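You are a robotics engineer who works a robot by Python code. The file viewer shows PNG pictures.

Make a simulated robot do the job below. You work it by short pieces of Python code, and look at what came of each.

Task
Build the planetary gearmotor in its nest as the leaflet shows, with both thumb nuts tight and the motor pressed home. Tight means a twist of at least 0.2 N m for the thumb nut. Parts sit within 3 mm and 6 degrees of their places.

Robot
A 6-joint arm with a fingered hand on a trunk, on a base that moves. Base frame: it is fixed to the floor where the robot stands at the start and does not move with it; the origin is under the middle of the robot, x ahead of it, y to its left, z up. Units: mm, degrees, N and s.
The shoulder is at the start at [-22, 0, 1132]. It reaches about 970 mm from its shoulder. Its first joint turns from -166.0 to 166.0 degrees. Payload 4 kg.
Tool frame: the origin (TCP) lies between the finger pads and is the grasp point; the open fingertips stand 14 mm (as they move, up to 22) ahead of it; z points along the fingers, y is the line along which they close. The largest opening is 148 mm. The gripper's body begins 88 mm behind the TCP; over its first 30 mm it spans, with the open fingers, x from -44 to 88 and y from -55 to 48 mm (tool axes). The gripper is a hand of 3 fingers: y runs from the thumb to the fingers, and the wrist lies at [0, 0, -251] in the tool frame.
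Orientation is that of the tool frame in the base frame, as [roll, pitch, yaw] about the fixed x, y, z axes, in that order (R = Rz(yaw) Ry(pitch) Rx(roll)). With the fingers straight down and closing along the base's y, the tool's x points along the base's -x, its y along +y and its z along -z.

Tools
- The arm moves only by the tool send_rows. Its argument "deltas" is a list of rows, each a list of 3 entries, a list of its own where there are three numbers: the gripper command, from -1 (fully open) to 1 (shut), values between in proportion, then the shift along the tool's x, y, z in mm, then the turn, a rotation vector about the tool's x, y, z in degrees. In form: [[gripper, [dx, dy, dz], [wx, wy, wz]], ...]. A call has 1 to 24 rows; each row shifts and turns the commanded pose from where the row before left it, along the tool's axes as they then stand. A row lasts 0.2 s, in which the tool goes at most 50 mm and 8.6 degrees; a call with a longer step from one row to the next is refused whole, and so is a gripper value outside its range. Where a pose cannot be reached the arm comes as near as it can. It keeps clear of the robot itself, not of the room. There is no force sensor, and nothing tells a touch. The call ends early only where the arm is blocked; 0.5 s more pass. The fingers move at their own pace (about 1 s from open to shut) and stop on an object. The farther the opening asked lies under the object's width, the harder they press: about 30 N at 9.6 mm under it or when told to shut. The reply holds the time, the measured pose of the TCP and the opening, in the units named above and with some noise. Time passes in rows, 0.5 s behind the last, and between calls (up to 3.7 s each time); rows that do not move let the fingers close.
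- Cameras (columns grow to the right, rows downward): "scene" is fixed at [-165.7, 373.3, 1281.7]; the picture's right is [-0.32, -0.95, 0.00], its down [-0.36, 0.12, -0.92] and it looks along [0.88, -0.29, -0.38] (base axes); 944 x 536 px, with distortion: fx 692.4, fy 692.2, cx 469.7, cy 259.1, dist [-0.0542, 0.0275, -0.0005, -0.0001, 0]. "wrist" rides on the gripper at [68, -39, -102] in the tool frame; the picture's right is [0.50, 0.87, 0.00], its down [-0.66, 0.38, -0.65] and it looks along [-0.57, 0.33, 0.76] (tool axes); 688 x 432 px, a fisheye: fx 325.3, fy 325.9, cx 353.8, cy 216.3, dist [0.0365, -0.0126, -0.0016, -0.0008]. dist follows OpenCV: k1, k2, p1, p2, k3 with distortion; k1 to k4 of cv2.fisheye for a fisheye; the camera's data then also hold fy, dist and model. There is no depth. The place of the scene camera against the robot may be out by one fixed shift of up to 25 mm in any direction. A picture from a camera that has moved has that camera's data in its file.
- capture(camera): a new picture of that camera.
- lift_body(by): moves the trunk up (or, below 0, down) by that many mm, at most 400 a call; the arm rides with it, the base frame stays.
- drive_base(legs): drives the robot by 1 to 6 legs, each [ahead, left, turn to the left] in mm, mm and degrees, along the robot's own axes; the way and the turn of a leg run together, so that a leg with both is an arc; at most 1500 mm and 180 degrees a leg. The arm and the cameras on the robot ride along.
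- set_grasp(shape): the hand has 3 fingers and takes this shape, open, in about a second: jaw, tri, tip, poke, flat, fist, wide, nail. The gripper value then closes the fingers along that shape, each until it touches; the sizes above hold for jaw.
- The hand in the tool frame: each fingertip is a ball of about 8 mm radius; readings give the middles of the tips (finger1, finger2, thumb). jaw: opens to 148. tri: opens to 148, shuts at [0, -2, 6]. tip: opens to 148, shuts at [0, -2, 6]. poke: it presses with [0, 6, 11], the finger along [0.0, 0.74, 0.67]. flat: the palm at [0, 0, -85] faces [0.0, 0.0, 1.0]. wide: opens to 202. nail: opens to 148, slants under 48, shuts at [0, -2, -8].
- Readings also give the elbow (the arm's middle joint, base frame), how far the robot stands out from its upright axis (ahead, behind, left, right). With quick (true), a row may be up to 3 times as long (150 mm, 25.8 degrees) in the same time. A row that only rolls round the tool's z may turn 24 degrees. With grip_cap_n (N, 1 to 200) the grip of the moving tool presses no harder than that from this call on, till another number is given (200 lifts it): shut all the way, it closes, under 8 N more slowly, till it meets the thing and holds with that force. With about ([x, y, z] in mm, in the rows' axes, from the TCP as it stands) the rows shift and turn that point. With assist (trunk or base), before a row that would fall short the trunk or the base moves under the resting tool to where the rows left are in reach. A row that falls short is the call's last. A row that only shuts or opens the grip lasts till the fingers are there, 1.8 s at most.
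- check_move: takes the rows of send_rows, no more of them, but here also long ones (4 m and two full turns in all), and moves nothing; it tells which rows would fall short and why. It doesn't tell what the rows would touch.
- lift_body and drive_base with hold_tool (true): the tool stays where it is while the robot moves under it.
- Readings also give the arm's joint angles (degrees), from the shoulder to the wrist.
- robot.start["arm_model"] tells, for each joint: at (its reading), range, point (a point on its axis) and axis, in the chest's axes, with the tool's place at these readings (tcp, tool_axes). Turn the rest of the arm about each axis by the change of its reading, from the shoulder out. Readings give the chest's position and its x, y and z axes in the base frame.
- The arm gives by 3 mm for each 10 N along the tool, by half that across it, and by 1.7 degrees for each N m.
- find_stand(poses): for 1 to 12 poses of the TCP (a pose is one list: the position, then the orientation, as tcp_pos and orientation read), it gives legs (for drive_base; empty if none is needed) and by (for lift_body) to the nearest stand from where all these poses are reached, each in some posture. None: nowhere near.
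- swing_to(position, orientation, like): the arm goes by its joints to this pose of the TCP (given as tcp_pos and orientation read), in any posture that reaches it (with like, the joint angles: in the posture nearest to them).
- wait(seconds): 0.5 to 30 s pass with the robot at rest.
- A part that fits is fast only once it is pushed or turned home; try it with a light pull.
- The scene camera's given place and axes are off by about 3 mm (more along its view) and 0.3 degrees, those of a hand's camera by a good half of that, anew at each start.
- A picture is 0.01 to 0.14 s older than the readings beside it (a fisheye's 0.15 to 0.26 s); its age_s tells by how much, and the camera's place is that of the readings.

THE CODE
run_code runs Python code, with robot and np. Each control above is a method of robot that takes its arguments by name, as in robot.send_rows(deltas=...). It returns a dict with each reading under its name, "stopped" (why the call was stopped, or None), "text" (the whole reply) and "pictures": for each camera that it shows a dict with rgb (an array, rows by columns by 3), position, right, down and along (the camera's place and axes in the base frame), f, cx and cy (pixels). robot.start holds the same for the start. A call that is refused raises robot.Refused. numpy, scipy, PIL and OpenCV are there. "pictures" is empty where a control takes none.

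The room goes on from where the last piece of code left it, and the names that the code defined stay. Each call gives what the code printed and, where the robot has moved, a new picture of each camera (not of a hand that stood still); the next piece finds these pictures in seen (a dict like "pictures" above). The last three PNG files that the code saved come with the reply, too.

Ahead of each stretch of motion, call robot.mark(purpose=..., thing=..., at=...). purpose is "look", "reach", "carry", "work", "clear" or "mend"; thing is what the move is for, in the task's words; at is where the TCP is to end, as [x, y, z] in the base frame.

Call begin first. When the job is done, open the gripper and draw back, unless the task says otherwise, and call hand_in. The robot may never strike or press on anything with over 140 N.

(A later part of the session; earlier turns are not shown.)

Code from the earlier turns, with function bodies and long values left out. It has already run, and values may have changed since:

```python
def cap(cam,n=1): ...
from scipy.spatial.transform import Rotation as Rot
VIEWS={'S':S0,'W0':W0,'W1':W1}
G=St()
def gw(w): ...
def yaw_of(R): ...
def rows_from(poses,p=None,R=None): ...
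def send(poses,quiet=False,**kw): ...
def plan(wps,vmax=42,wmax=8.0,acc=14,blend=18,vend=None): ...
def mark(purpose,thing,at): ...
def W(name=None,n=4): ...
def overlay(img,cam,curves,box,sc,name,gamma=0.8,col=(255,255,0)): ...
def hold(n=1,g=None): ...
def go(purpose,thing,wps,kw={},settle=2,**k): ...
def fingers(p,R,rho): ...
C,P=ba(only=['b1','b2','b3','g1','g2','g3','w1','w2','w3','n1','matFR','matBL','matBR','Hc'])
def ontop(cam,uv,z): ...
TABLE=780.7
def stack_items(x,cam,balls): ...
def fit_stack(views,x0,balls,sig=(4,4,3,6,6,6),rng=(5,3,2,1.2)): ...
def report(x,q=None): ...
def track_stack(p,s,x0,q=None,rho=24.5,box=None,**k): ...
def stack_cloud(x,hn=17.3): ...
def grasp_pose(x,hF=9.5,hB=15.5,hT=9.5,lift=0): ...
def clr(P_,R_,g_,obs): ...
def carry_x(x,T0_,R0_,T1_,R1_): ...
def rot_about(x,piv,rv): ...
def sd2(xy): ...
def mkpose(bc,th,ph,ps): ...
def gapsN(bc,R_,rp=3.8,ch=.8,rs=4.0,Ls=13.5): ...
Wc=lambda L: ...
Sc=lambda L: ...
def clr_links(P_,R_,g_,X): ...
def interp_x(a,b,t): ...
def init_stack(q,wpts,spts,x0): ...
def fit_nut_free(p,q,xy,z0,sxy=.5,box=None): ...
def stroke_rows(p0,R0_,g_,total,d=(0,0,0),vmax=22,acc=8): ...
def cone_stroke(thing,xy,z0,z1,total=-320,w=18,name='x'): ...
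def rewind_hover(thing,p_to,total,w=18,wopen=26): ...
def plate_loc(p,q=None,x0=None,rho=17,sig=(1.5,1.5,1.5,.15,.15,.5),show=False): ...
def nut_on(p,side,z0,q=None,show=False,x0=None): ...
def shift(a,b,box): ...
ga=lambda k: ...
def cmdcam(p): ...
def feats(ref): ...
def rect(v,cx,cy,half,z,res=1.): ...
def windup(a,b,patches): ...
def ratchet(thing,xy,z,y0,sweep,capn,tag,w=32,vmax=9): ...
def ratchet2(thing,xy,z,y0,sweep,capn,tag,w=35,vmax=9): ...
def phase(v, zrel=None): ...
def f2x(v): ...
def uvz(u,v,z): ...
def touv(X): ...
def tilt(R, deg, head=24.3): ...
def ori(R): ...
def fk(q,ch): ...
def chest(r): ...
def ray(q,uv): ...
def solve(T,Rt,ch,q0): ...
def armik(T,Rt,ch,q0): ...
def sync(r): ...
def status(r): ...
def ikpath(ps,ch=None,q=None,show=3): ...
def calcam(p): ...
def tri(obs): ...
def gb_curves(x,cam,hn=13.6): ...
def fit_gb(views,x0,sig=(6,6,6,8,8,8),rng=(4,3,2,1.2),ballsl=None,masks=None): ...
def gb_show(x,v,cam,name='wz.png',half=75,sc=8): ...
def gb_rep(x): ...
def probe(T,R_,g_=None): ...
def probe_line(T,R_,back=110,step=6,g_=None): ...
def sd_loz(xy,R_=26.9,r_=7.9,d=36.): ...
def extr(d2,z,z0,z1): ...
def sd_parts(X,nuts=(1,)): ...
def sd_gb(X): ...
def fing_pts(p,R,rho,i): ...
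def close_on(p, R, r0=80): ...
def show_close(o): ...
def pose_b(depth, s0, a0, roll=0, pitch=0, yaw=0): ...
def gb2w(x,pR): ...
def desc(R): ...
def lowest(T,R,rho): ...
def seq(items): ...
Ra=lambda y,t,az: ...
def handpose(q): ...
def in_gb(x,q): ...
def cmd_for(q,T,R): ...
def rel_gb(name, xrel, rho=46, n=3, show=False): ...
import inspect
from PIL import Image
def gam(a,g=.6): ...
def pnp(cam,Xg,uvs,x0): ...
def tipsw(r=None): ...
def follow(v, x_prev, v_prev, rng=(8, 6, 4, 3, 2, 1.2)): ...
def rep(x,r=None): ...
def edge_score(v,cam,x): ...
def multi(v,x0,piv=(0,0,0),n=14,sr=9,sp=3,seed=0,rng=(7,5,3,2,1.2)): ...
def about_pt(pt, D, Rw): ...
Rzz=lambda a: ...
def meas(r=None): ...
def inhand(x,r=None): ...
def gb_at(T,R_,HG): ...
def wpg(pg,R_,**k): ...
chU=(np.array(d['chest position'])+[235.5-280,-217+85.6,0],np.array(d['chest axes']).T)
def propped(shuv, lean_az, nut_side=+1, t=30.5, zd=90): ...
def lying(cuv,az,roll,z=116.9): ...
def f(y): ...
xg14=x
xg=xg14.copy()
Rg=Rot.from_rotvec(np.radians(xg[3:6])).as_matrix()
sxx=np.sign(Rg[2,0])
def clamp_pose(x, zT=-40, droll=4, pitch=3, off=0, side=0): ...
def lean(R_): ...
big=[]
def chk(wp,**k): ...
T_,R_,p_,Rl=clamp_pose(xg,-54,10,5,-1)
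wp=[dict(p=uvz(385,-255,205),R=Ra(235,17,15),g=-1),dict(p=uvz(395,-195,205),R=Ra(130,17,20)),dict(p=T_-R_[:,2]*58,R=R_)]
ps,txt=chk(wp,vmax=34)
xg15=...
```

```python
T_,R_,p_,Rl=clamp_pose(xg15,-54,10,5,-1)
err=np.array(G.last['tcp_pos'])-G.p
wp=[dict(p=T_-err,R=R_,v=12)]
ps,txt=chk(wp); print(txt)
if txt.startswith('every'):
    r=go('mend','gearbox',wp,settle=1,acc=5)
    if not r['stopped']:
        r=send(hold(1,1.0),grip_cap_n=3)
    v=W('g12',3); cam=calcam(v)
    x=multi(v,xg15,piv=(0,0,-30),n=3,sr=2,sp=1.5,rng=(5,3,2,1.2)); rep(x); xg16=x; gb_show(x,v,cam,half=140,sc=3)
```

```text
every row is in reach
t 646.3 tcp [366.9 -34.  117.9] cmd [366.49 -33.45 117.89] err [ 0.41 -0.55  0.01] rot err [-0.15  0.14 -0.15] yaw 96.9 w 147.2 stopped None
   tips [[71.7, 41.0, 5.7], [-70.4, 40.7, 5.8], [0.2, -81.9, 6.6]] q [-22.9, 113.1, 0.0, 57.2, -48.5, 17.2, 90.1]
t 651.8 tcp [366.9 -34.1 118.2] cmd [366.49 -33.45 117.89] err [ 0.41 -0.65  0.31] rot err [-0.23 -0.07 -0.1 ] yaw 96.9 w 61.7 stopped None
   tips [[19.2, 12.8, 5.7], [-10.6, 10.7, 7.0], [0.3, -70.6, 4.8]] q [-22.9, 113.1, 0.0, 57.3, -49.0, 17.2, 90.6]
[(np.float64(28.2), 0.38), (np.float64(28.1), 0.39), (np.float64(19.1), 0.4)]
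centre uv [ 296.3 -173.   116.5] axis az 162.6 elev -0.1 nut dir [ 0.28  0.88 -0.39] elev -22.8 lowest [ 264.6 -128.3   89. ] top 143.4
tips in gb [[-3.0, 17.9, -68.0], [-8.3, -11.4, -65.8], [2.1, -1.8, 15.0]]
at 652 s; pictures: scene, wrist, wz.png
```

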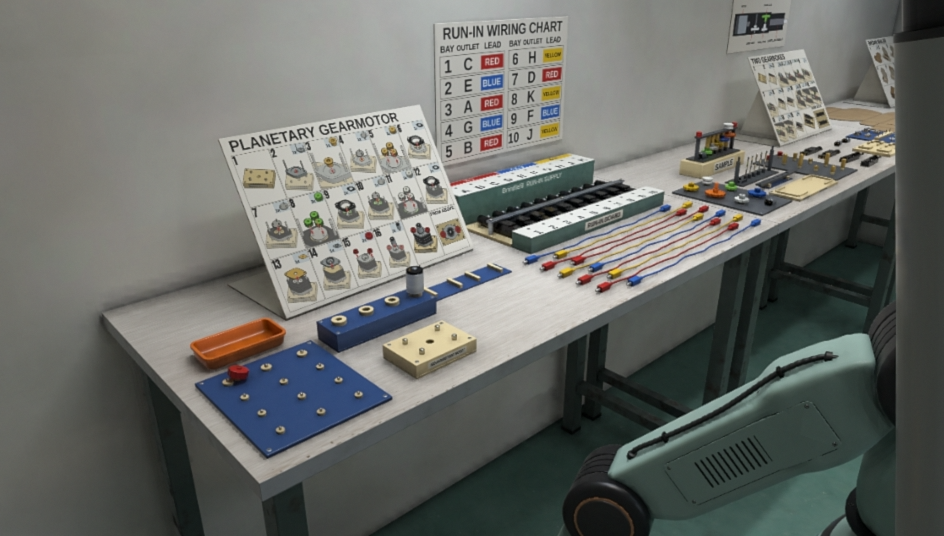

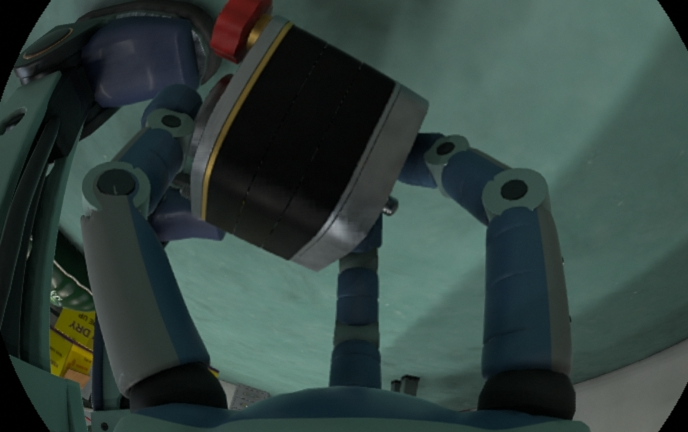

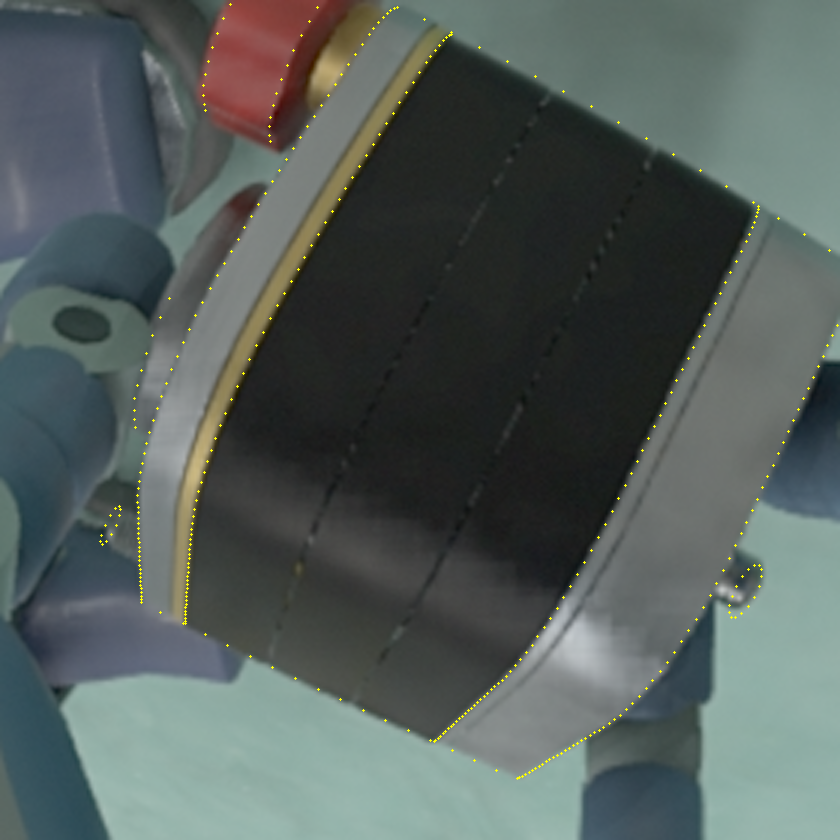

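```python
r=send(hold(4,1.0),grip_cap_n=15)
v=W('g13',2); x=multi(v,xg16,piv=(0,0,-30),n=3,sr=2,sp=2,rng=(6,4,3,2,1.2)); rep(x); xg17=x; HG=inhand(x)
t=np.array(r['fingertips']); ok=t[2,1]<-48 and abs(t[0,0])<30 and abs(t[1,0])<30
if ok:
    r=go('mend','gearbox',[dict(p=G.p+uvz(3,2,17),v=5)],settle=1)
    v=W('g14',3); x=multi(v,gb_at(*meas(),HG),piv=(0,0,-30),n=5,sr=3,sp=2,rng=(6,4,3,2,1.2)); rep(x); xg18=x; HG2=inhand(x); print(HG[0].round(1),HG2[0].round(1),np.degrees(Rot.from_matrix(HG2[1]@HG[1].T).as_rotvec()).round(1))
gb_show(x,v,calcam(v),half=140,sc=3)
```

```text
t 656.8 tcp [367.1 -33.5 118.4] cmd [366.49 -33.45 117.89] err [ 0.61 -0.05  0.51] rot err [-0.22 -0.16 -0.08] yaw 96.9 w 57.6 stopped None
   tips [[11.7, 12.5, 3.3], [-6.9, 10.5, 5.1], [0.5, -66.4, 4.0]] q [-23.0, 113.0, 0.0, 57.4, -49.3, 17.2, 91.1]
[(np.float64(21.9), 0.46), (np.float64(12.7), 0.34), (np.float64(10.8), 0.4)]
centre uv [ 299.3 -170.7  121.4] axis az 162.4 elev 3.0 nut dir [ 0.27  0.9  -0.33] elev -19.3 lowest [ 326.5 -179.5   93. ] top 149.8
tips in gb [[-5.7, 8.8, -66.4], [-8.9, -9.6, -64.1], [-5.0, -1.6, 12.6]]
t 658.3 tcp [368.7 -29.1 133.1] cmd [368.41 -30.39 134.89] err [ 0.29  1.29 -1.79] rot err [-0.22 -0.16 -0.08] yaw 96.9 w 57.0 stopped None
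   tips [[14.1, 12.2, 4.1], [-6.3, 10.6, 6.4], [0.5, -66.4, 4.0]] q [-23.2, 110.0, 0.0, 61.9, -53.3, 16.2, 95.5]
[(np.float64(27.5), 0.42), (np.float64(21.4), 0.49), (np.float64(18.6), 0.43), (np.float64(17.1), 0.41), (np.float64(13.3), 0.48)]
centre uv [ 302.7 -169.5  131.8] axis az 162.2 elev 3.4 nut dir [ 0.26  0.89 -0.38] elev -22.5 lowest [ 329.6 -178.2  103.1] top 160.4
tips in gb [[-0.6, 11.7, -65.2], [-5.6, -8.2, -63.3], [-0.7, -1.1, 13.5]]
[  2.7 -54.   -1.2] [  1.9 -52.9   3.2] [ 0.5 -3.3  0.1]
at 658 s; pictures: scene, wrist, wz.png
```

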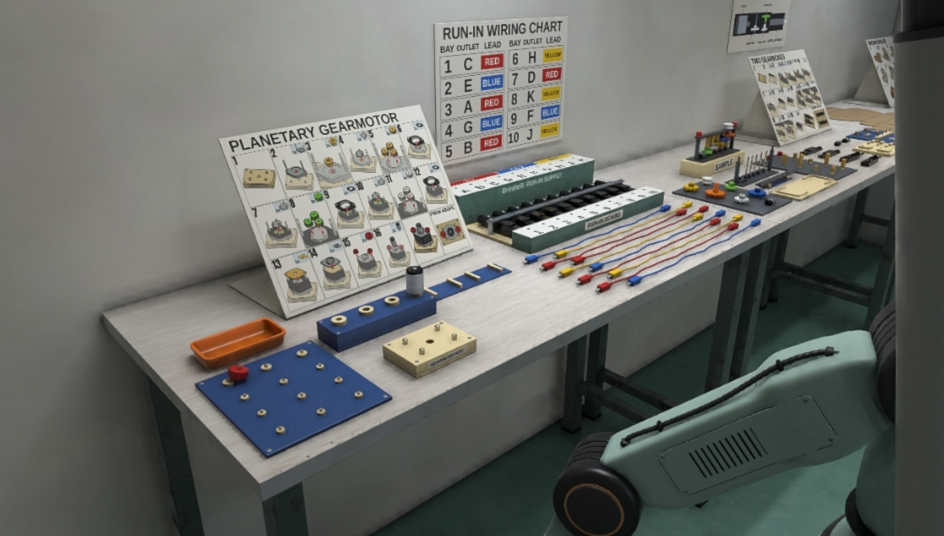

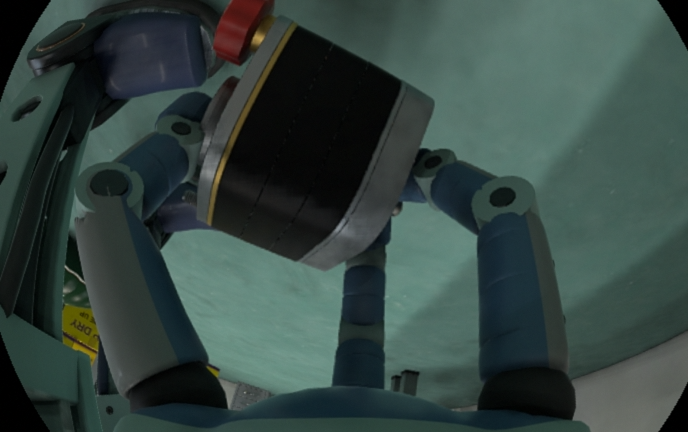

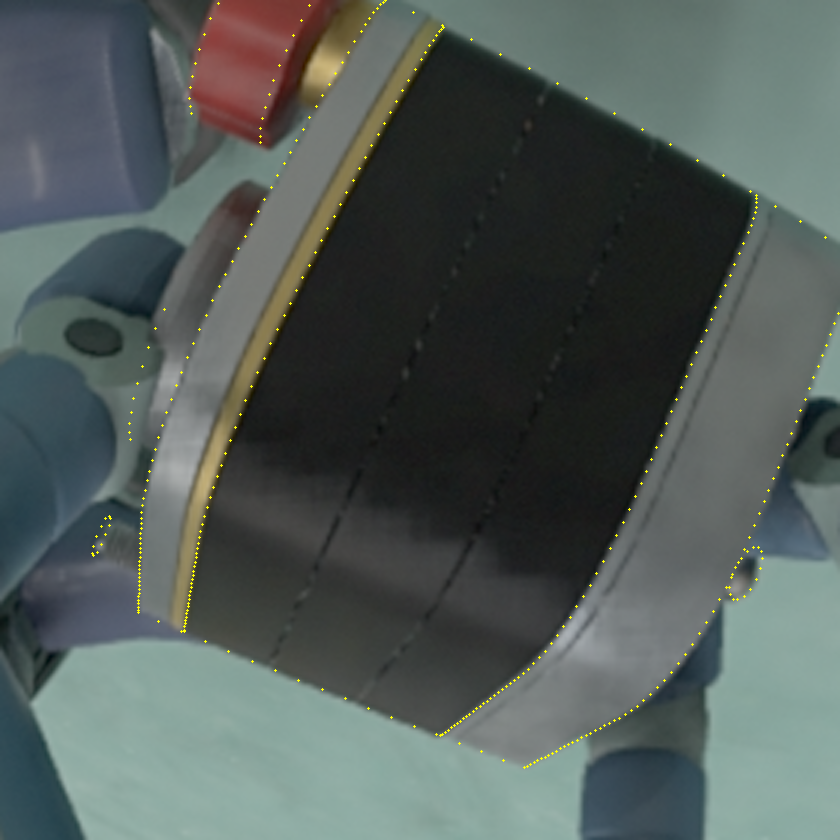

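```python
out=[gam(VIEWS[k]['f32'])[0:300,150:490] for k in ('g12','g13','g14')]
xp=xg18
for i in range(3):
    r=robot.wait(seconds=2.5); G.last=r
    v=W('g15_%d'%i,3); xp=multi(v,xp,piv=(0,0,-30),n=2,sr=1,sp=1,rng=(5,3,2,1.2)); H_=inhand(xp); print(r['time'],r['tcp_pos'],r['fingertips'],(H_[0]+H_[1]@[0,0,0]).round(1),(H_[0]+H_[1]@[0,0,-60]).round(1)); rep(xp); out.append(gam(v['f32'])[0:300,150:490])
xg19=xp
Image.fromarray(np.vstack([np.hstack(out[:3]),np.hstack(out[3:])])).resize((1530,900),Image.BICUBIC).save('a.png')
```

```text
[(np.float64(27.8), 0.39), (np.float64(27.8), 0.39)]
662.8 [368.7, -29.1, 133.0] [[14.4, 11.2, 5.1], [-5.4, 10.7, 5.8], [-0.1, -65.7, 3.8]] [  1.6 -53.4   3. ] [3.4 6.5 2.2]
centre uv [ 302.2 -169.   131.6] axis az 163.2 elev 4.0 nut dir [ 0.24  0.88 -0.4 ] elev -23.6 lowest [ 328.9 -177.8  102.7] top 160.5
tips in gb [[-1.2, 11.2, -64.9], [-4.9, -8.2, -63.9], [-0.8, -1.3, 12.3]]
[(np.float64(27.6), 0.35), (np.float64(27.6), 0.35)]
666.3 [368.7, -29.1, 133.0] [[14.0, 9.5, 4.6], [-4.6, 9.6, 6.4], [-0.1, -65.7, 3.8]] [  1.6 -53.6   3. ] [3.6 6.3 2.4]
centre uv [ 302.1 -168.9  131.5] axis az 163.4 elev 4.3 nut dir [ 0.23  0.88 -0.4 ] elev -23.8 lowest [ 329.  -176.2  102.5] top 160.6
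tips in gb [[-0.6, 10.5, -63.5], [-5.3, -7.5, -62.9], [-0.8, -1.1, 12.1]]
[(np.float64(27.6), 0.35), (np.float64(27.6), 0.35)]
669.6 [368.7, -29.1, 133.0] [[14.2, 9.7, 4.1], [-4.6, 9.6, 6.4], [-0.2, -67.0, 4.0]] [  1.5 -53.6   2.9] [3.5 6.3 2.3]
centre uv [ 302.  -169.   131.6] axis az 163.3 elev 4.3 nut dir [ 0.23  0.89 -0.4 ] elev -23.5 lowest [ 328.6 -177.6  102.6] top 160.7
tips in gb [[-0.2, 10.7, -63.7], [-5.3, -7.5, -63.0], [-1.1, -1.1, 13.4]]
at 670 s; pictures: scene, wrist, a.png
```

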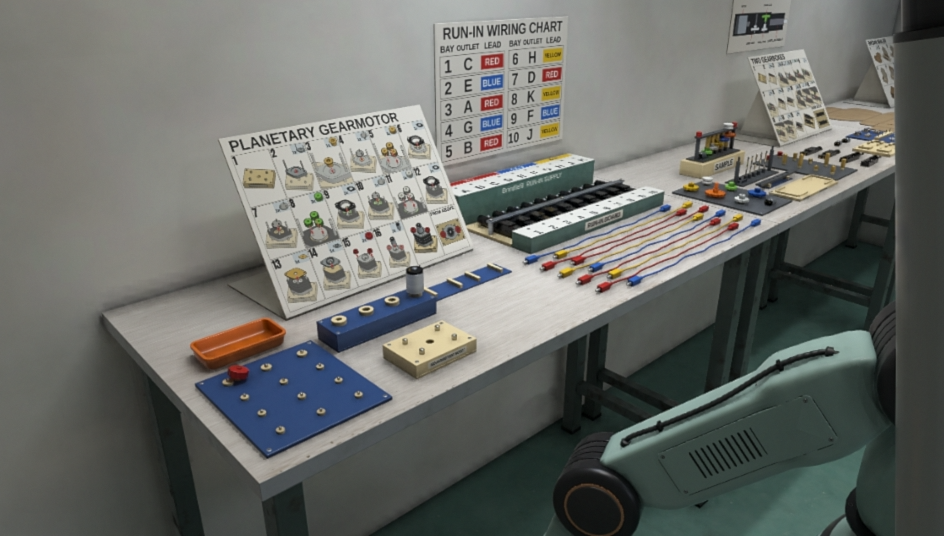

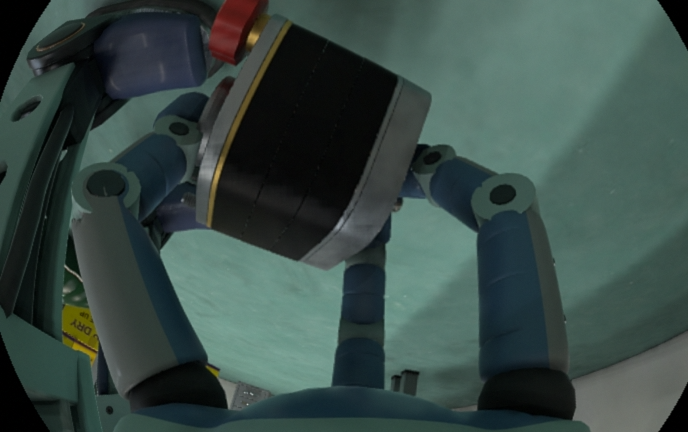

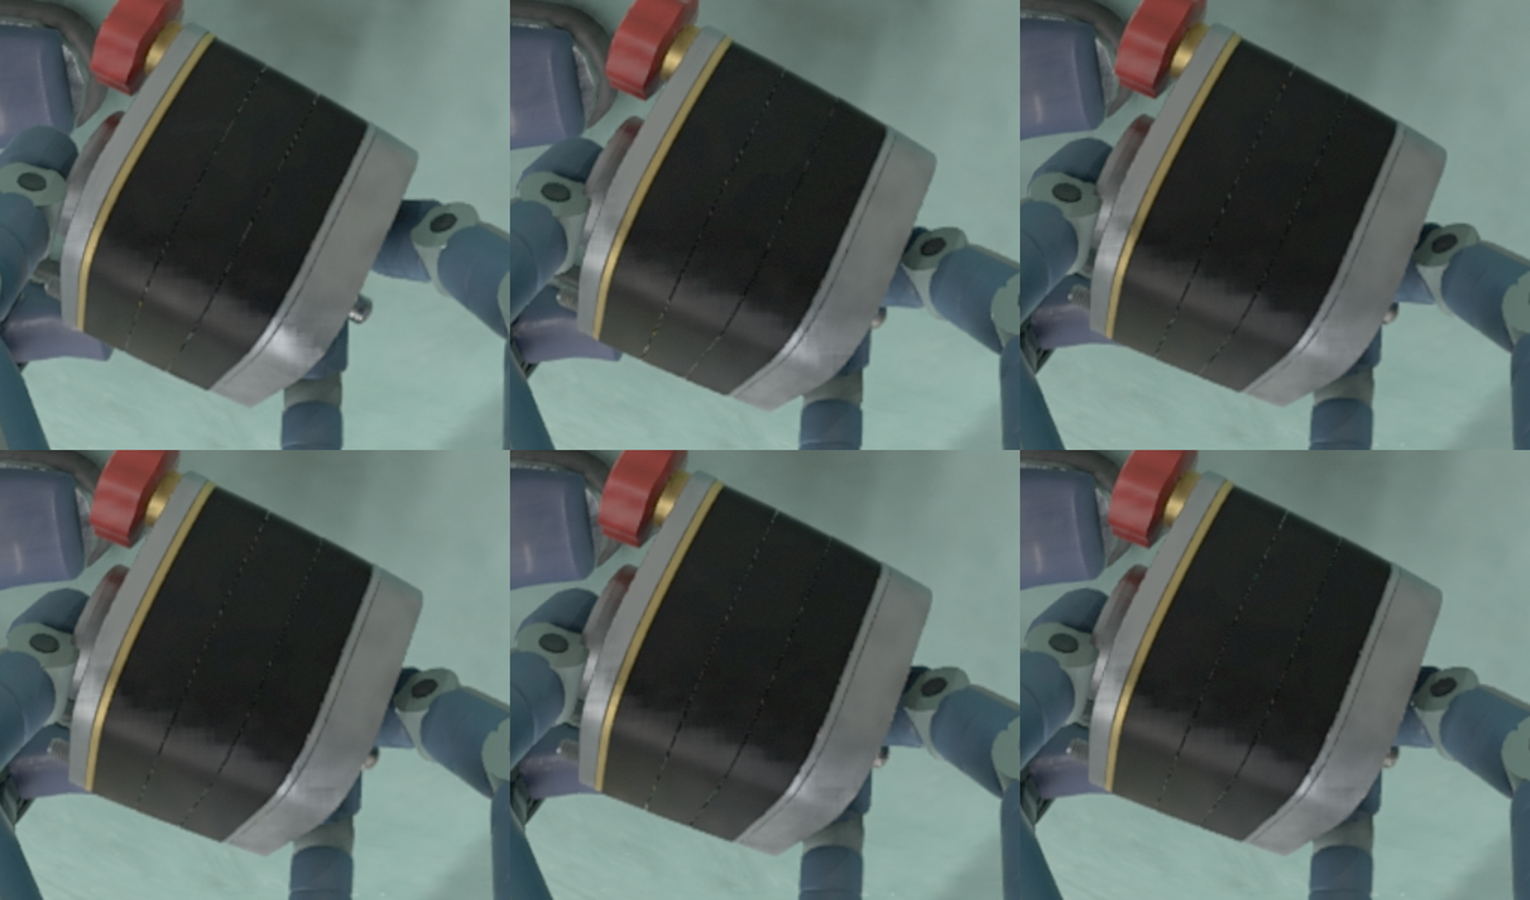

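```python
HG=inhand(xg19); print(HG[0].round(1),HG[1].round(3))
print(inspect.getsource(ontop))
s=cap('scene',2); cS=C['S'] if isinstance(C['S'],dict) else None
print(type(C['S']), [k for k in C])
grid=[]
for u in range(580,860,20):
    grid.append(np.array([uvz(u,v_,TABLE) for v_ in np.arange(-500,-100,4)]) if u%100==0 else np.array([uvz(u,v_,TABLE) for v_ in np.arange(-500,-100,50)]))
for v_ in (-200,-300,-400,-500): grid.append(np.array([uvz(u,v_,TABLE) for u in np.arange(572,850,4)]))
overlay(s['f32'],C['S'],grid,(340,190,700,420),4,'a.png')
```

```text
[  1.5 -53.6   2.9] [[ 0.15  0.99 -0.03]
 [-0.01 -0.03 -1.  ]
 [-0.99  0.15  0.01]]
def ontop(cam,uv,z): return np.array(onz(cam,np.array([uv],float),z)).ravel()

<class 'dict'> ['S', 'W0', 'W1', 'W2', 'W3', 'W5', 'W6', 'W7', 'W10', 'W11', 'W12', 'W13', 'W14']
at 672 s; pictures: a.png
```

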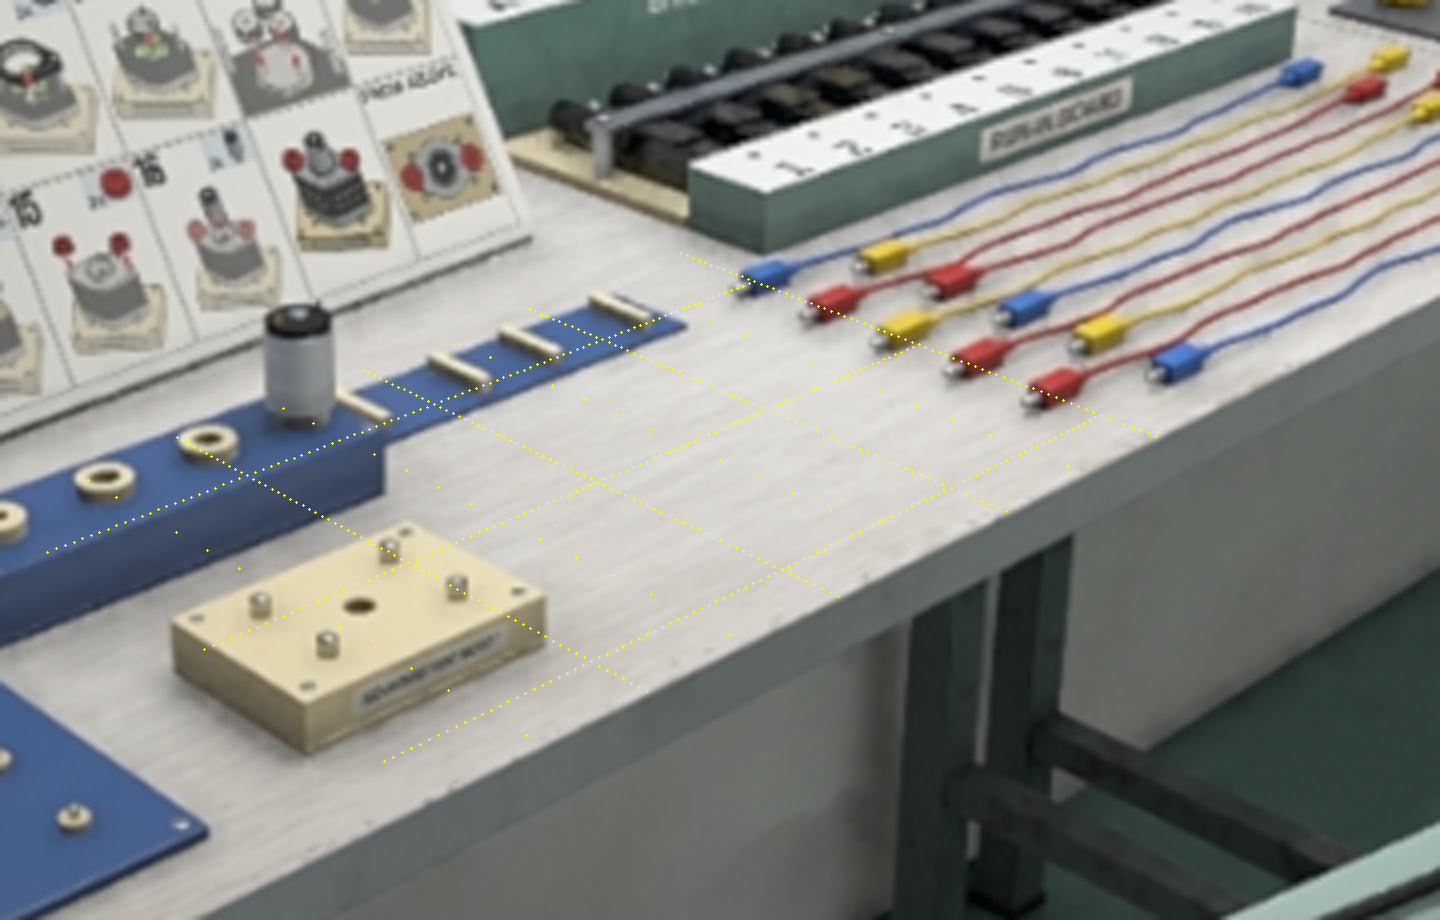

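```python
def tcp_for(x,HG):
    Rg=Rot.from_rotvec(np.radians(x[3:6])).as_matrix(); R_=Rg@HG[1].T; return x[:3]-R_@HG[0],R_
xs=lying((672,-335),180,180,TABLE+26.9); Ts,Rs_=tcp_for(xs,HG); print(touv(Ts),yaw_of(Rs_),lean(Rs_))
wp1=[dict(p=uvz(372,-190,165),R=Ra(100,16,35),v=12),dict(p=uvz(412,-215,250),R=Ra(104,17,10),v=18)]
ps,txt=chk(wp1,acc=5,wmax=5,blend=30); print(txt); q_=ikpath(ps,show=4)
sav=(G.p.copy(),G.R.copy()); G.p,G.R=ps[-1][0]+[0,0,181],ps[-1][1]
wp2=[dict(p=uvz(415,-250,640),R=Ra(108,17,0),v=30),dict(p=uvz(440,-290,880),R=Ra(112,11,-20),v=30),dict(p=Ts+[0,0,40],R=Rs_,v=24)]
ps2=plan(wp2,wmax=5,acc=5,blend=45); print(len(ps2)); q2=ikpath(ps2,ch=chU,q=q_[-1],show=3); G.p,G.R=sav
if txt.startswith('every'):
    mark('mend','gearbox',ps[-1][0]); r=send(ps+[ps[-1]])
    v=W('g16',3); x=multi(v,gb_at(*meas(),HG),piv=(0,0,-30),n=3,sr=1.5,sp=1,rng=(5,3,2,1.2)); rep(x); H_=inhand(x); print(H_[0].round(1),(H_[0]+H_[1]@[0,0,-60]).round(1))
```

```text
[ 695.59 -338.62  809.45] 112.40471693966616 (np.float64(8.9), np.float64(-86.2))
every row is in reach
0 [-23, 109, 0, 63, -51, 16, 93] e 0.0 elbow [ 362. -161.  725.] wrist [ 367. -128.  379.] tcp [ 327. -180.  137.]
4 [-18, 105, 0, 63, -31, 18, 65] e 0.0 elbow [ 387. -181.  748.] wrist [ 417. -147.  403.] tcp [ 363. -189.  162.]
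8 [-13, 96, 0, 72, -16, 17, 42] e 0.0 elbow [ 423. -206.  798.] wrist [ 459. -179.  453.] tcp [ 394. -204.  212.]
12 [-10, 90, 0, 77, -6, 18, 27] e 0.0 elbow [ 441. -224.  834.] wrist [ 484. -202.  490.] tcp [ 412. -215.  250.]
31
0 [-11, 94, 0, 80, -3, 16, 25] e 0.0 elbow [ 457. -218. 1022.] wrist [ 484. -203.  676.] tcp [ 412. -216.  436.]
3 [-10, 87, 0, 89, -2, 14, 22] e 0.0 elbow [ 469. -224. 1067.] wrist [ 485. -213.  720.] tcp [ 413. -223.  480.]
6 [-8, 74, 0, 103, 2, 12, 14] e 0.0 elbow [ 477. -240. 1150.] wrist [ 487. -232.  803.] tcp [ 414. -237.  563.]
9 [-5, 61, 0, 114, 5, 14, 7] e 0.0 elbow [ 465. -259. 1238.] wrist [ 489. -253.  891.] tcp [ 417. -252.  651.]
12 [-2, 46, 0, 123, 6, 18, 1] e 0.0 elbow [ 428. -278. 1325.] wrist [ 487. -273.  982.] tcp [ 425. -267.  739.]
15 [1, 32, 0, 128, 7, 25, -3] e 0.0 elbow [ 370. -293. 1400.] wrist [ 486. -294. 1072.] tcp [ 434. -281.  827.]
18 [3, 26, 0, 124, 8, 32, -8] e 0.0 elbow [ 340. -303. 1426.] wrist [ 508. -313. 1121.] tcp [ 467. -295.  875.]
21 [5, 31, 0, 113, 10, 36, -11] e 0.0 elbow [ 367. -313. 1402.] wrist [ 564. -333. 1116.] tcp [ 535. -308.  869.]
24 [7, 38, 0, 100, 12, 40, -14] e 0.0 elbow [ 395. -323. 1370.] wrist [ 623. -352. 1108.] tcp [ 605. -321.  860.]
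27 [8, 45, 0, 86, 13, 45, -15] e 0.0 elbow [ 421. -332. 1333.] wrist [ 676. -370. 1100.] tcp [ 669. -334.  853.]
30 [9, 48, 0, 80, 13, 47, -16] e 0.0 elbow [ 431. -336. 1316.] wrist [ 698. -377. 1097.] tcp [ 696. -339.  849.]
t 676.8 tcp [464.7 -26.  248.3] cmd [463.97 -26.41 250.  ] err [ 0.73  0.41 -1.7 ] rot err [-0.34 -0.19 -0.01] yaw 104.8 w 56.4 stopped None
   tips [[14.2, 9.7, 4.1], [-4.6, 9.6, 6.4], [-0.2, -67.0, 4.0]] q [-10.6, 89.8, 0.0, 76.5, -7.3, 18.6, 28.8]
[(np.float64(27.4), 0.4), (np.float64(27.4), 0.4), (np.float64(27.4), 0.4)]
centre uv [ 389.7 -208.1  253.3] axis az 170.7 elev 16.0 nut dir [ 0.09  0.97 -0.25] elev -14.3 lowest [ 410.9 -211.1  219.1] top 287.4
tips in gb [[-0.9, 11.0, -64.6], [-6.1, -7.2, -63.8], [-2.6, -0.7, 12.6]]
[  1.4 -54.5   1.5] [3.4 5.5 1.5]
at 677 s; pictures: scene, wrist
```

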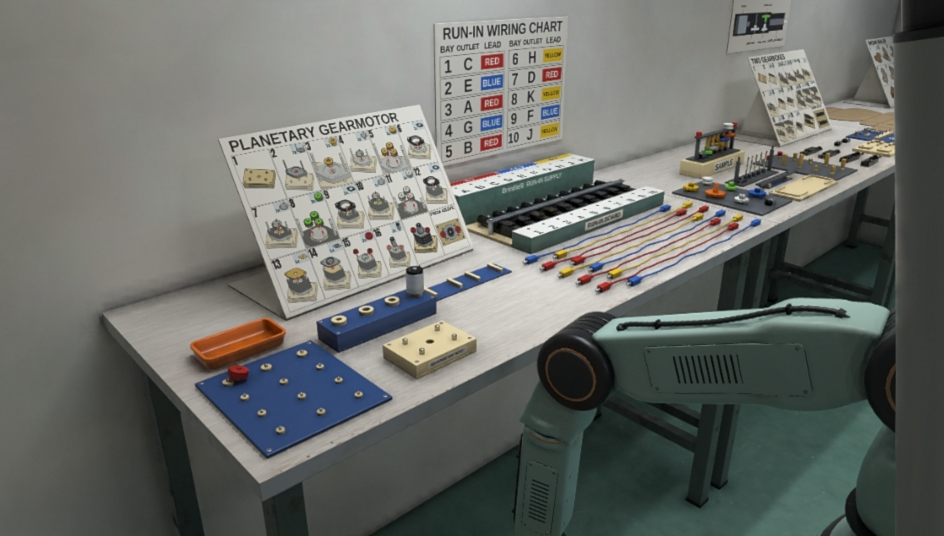

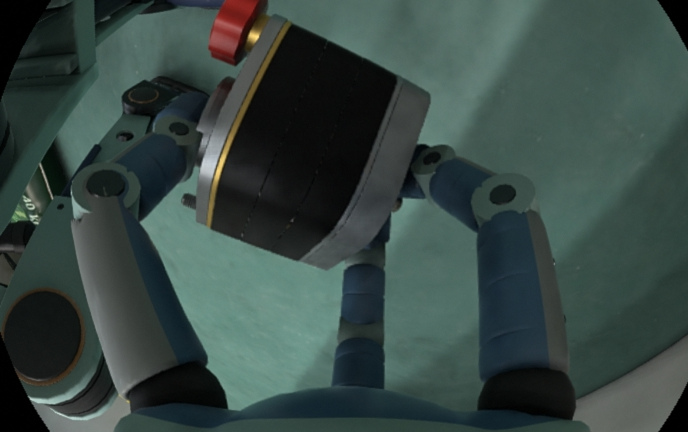

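```python
mark('mend','gearbox',G.p+[0,0,181]); r=robot.lift_body(by=181); status(r); sync(r); G.p[2]+=2
v=W('g17',2); x=multi(v,gb_at(*meas(),HG),piv=(0,0,-30),n=2,sr=1.5,sp=1,rng=(5,3,2,1.2)); rep(x); H_=inhand(x); print(H_[0].round(1),(H_[0]+H_[1]@[0,0,-60]).round(1))
ps,txt=chk(wp2,wmax=5,acc=5,blend=45); print(txt)
if txt.startswith('every') and not r['stopped'] and np.linalg.norm(H_[0]-HG[0])<4:
    mark('mend','gearbox',ps[-1][0]); r=send(ps+[ps[-1]])
    v=W('g18',3); x=multi(v,gb_at(*meas(),HG),piv=(0,0,-30),n=3,sr=1.5,sp=1,rng=(5,3,2,1.2)); rep(x); H_=inhand(x); print(H_[0].round(1),(H_[0]+H_[1]@[0,0,-60]).round(1)); xg20=x
```

```text
{'time': 679.8, 'stopped': None, 'tcp_pos': [462.8, -24.9, 428.6], 'orientation': [-164.4, 6.4, 104.7], 'joint angles': [-11.8, 95.6, 0.0, 77.5, -4.5, 16.7, 27.2], 'robot x, y, heading': [235.4, -217.1, 24.6], 'trunk travel left (down, up)': [-281.0, 36.0], 'chest position': [185.4, -238.8, 1135.7], 'chest axes': [[0.9018, 0.4139, -0.1243], [-0.4172, 0.9088, -0.0001], [0.113, 0.0519, 0.9922]], 'stands out': [424.0, 273.0, 348.0, 260.0]}
[(np.float64(28.0), 0.39), (np.float64(28.0), 0.39)]
centre uv [ 388.5 -207.3  432.2] axis az 170.5 elev 15.7 nut dir [ 0.09  0.96 -0.25] elev -14.3 lowest [ 409.9 -210.4  398.2] top 466.2
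tips in gb [[0.4, 11.7, -63.9], [-4.7, -6.5, -63.3], [-0.9, 0.0, 12.9]]
[  0.6 -53.9   2.8] [2.5 6.1 2.8]
every row is in reach
t 687.9 tcp [778.  -24.2 846.8] cmd [773.31 -22.37 849.45] err [ 4.69 -1.83 -2.65] rot err [0.06 0.15 0.21] yaw 112.4 w 56.3 stopped None
   tips [[13.6, 9.3, 4.4], [-6.3, 9.8, 6.2], [0.1, -66.7, 3.7]] q [8.6, 49.5, 0.0, 77.5, 13.2, 48.7, -15.5]
[(np.float64(28.5), 0.4), (np.float64(28.5), 0.39), (np.float64(28.5), 0.4)]
centre uv [ 675.4 -338.4  843.6] axis az -178.9 elev 2.6 nut dir [-0.02  1.   -0.08] elev -4.7 lowest [ 704.2 -338.5  815.4] top 871.9
tips in gb [[3.1, 9.2, -63.4], [-3.4, -9.7, -63.2], [-1.3, -0.4, 13.0]]
[  1.3 -53.7   3. ] [3.8 6.2 5.1]
at 688 s; pictures: scene, wrist
```

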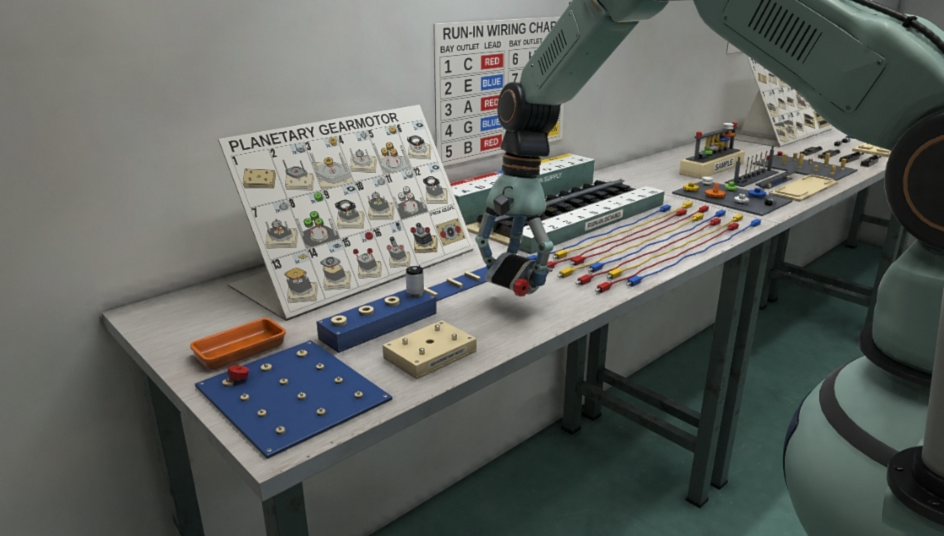

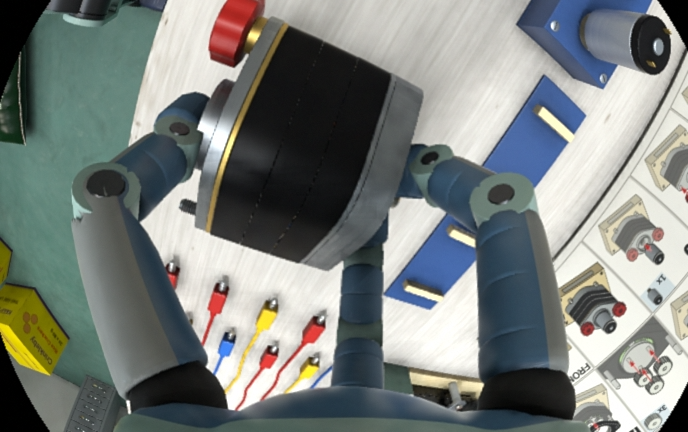

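```python
HG=H_; T,Rm_=meas(); errp=T-G.p; errR=Rm_@G.R.T
xs=lying((675,-337),180,180,TABLE+26.9-3.0); Ts,Rs_=tcp_for(xs,HG); print(touv(Ts),lean(Rs_))
r=go('mend','gearbox',[dict(p=Ts-errp+[0,0,8],R=errR.T@Rs_,v=9),dict(p=Ts-errp,v=3)],settle=1,acc=4,wmax=2,blend=4)
v=W('g19',3); x=multi(v,gb_at(*meas(),HG),piv=(0,0,-30),n=3,sr=1.5,sp=1,rng=(5,3,2,1.2)); rep(x); xg21=x
```

```text
[ 698.43 -341.63  808.49] (np.float64(13.9), np.float64(-98.5))
t 689.8 tcp [776.7 -23.  809.8] cmd [772.44 -22.12 811.14] err [ 4.26 -0.88 -1.34] rot err [0.4  0.13 0.04] yaw 111.7 w 56.0 stopped None
   tips [[13.6, 9.3, 4.4], [-6.3, 9.8, 6.2], [0.1, -66.7, 3.7]] q [10.7, 52.7, 0.0, 79.1, 22.8, 43.7, -24.3]
[(np.float64(28.0), 0.41), (np.float64(28.0), 0.42), (np.float64(18.3), 0.36)]
centre uv [ 673.9 -337.6  807.5] axis az 180.0 elev 0.1 nut dir [0.   1.   0.01] elev 0.4 lowest [ 703.9 -337.4  780.5] top 834.4
tips in gb [[1.6, 10.8, -64.5], [-4.8, -8.1, -64.2], [-3.1, 1.5, 11.9]]
at 690 s; pictures: scene, wrist
```

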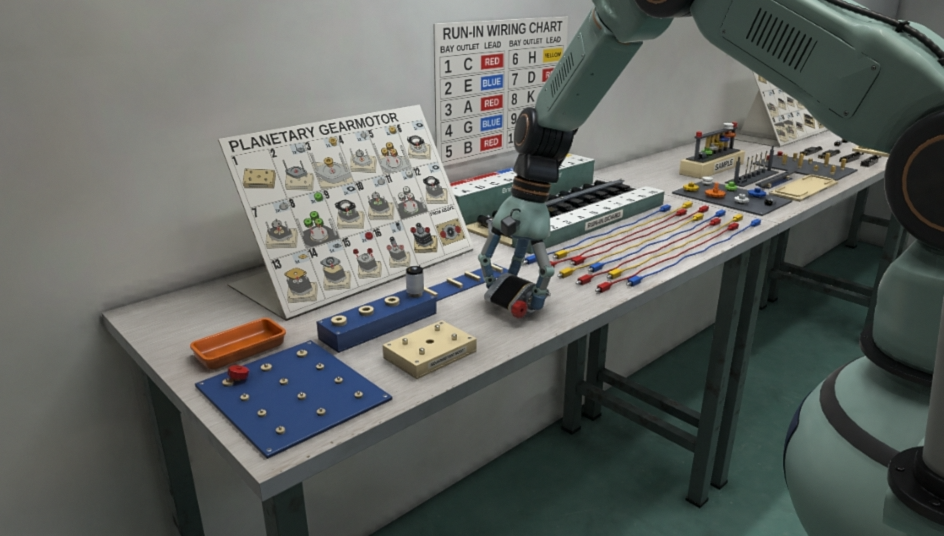

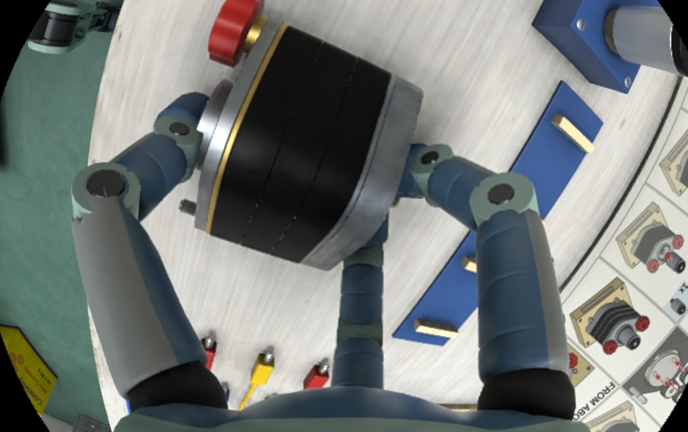

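```python
mark('mend','gearbox',G.p)
p=G.p+[0,0,-1]
r=send([(p,G.R,1.0)]*5,grip_cap_n=2.5)
g_=gw(134)
r=send([(p+[0,0,dz],G.R,g_) for dz in (.02,0.04,0.06,1,2.5,4,4.02,4.04)])
v=W('g20',3); x=multi(v,xg21,piv=(0,0,-30),n=5,sr=4,sp=2,rng=(6,4,3,2,1.2)); rep(x); xg22=x; gb_show(x,v,calcam(v),half=140,sc=3)
```

```text
t 691.3 tcp [776.6 -23.1 809.5] cmd [772.44 -22.12 810.14] err [ 4.16 -0.98 -0.64] rot err [0.29 0.4  0.21] yaw 111.7 w 59.7 stopped None
   tips [[16.4, 9.7, 3.8], [-7.3, 10.5, 7.0], [-0.8, -68.1, 5.2]] q [10.7, 52.9, 0.0, 78.8, 22.6, 44.1, -24.2]
t 694.4 tcp [776.7 -23.1 811.4] cmd [772.44 -22.12 814.18] err [ 4.26 -0.98 -2.78] rot err [ 0.42  0.35 -0.01] yaw 111.7 w 133.6 stopped None
   tips [[65.0, 37.7, 5.6], [-65.1, 36.7, 5.6], [0.1, -75.0, 5.4]] q [10.7, 52.5, 0.0, 79.2, 22.7, 44.0, -24.2]
[(np.float64(18.1), 0.47), (np.float64(15.9), 0.45), (np.float64(15.7), 0.46), (np.float64(15.3), 0.5), (np.float64(14.3), 0.4)]
centre uv [ 676.  -330.4  805.7] axis az -177.6 elev -6.1 nut dir [-0.03  0.99 -0.11] elev -6.4 lowest [ 649.1 -331.5  775.8] top 835.7
tips in gb [[15.5, 47.9, -96.7], [-28.9, -73.4, -81.2], [4.0, -3.2, 22.3]]
at 694 s; pictures: scene, wrist, wz.png
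```

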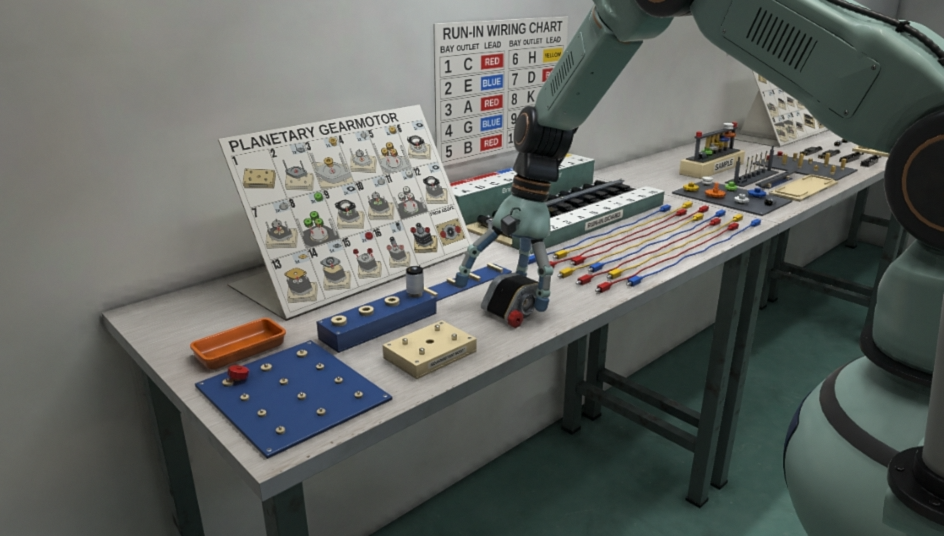

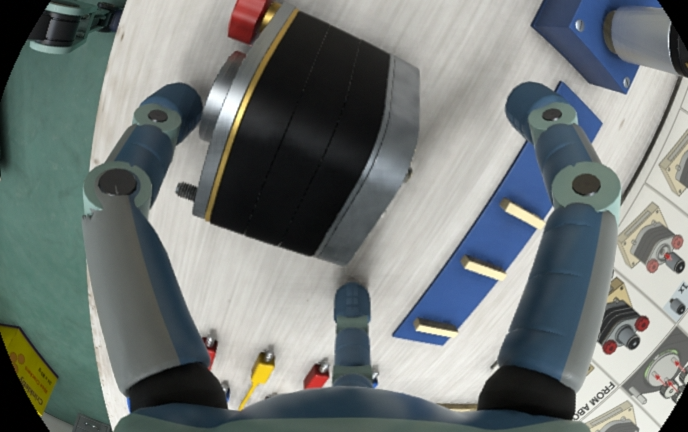

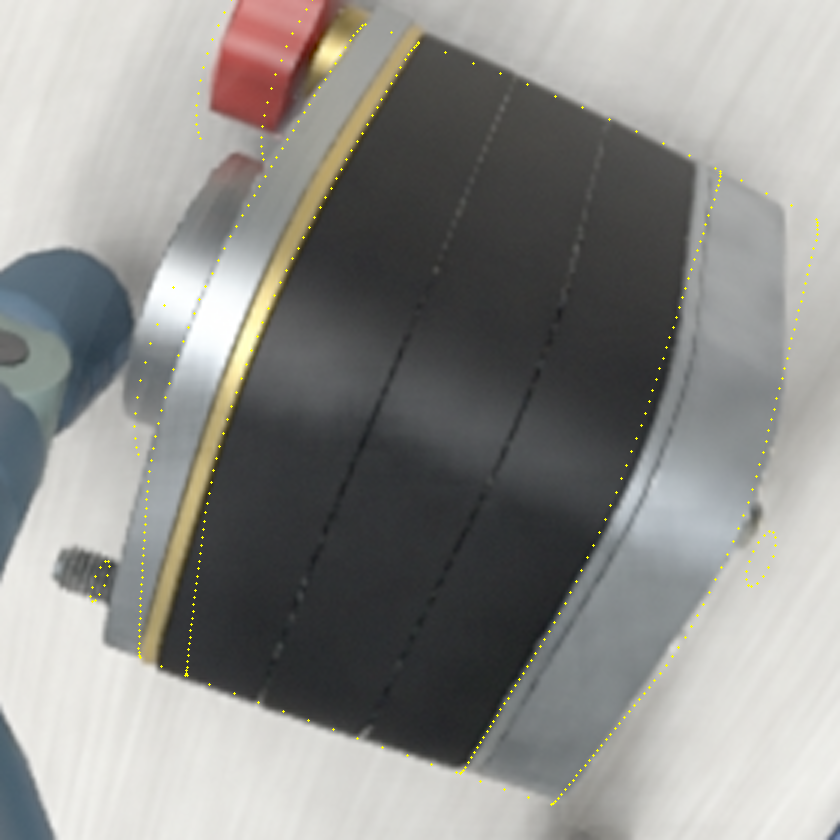

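```python
v=W('g21',4)
x=multi(v,lying((674,-326),180,204,TABLE+26.9),piv=(0,0,-30),n=5,sr=2,sp=1.5,rng=(6,4,3,2,1.2)); rep(x); xg22=x; gb_show(x,v,calcam(v),half=140,sc=3)
for L_ in G.log:
    if L_[3].get('shape')=='poke': print(L_[3]['time'],L_[2],L_[3]['fingertips'],L_[3].get('width')); 
print([k for k in VIEWS if 'pok' in k])
```

```text
[(np.float64(28.2), 0.43), (np.float64(28.2), 0.43), (np.float64(28.2), 0.43), (np.float64(28.2), 0.43), (np.float64(28.1), 0.41)]
centre uv [ 673.9 -326.2  806.1] axis az 179.7 elev -0.5 nut dir [ 0.01  0.92 -0.4 ] elev -23.7 lowest [ 630.8 -293.3  777.8] top 833.3
tips in gb [[34.1, 37.7, -95.1], [-45.8, -64.8, -88.6], [-4.9, -8.0, 20.2]]
[]
at 694 s; pictures: wz.png
```

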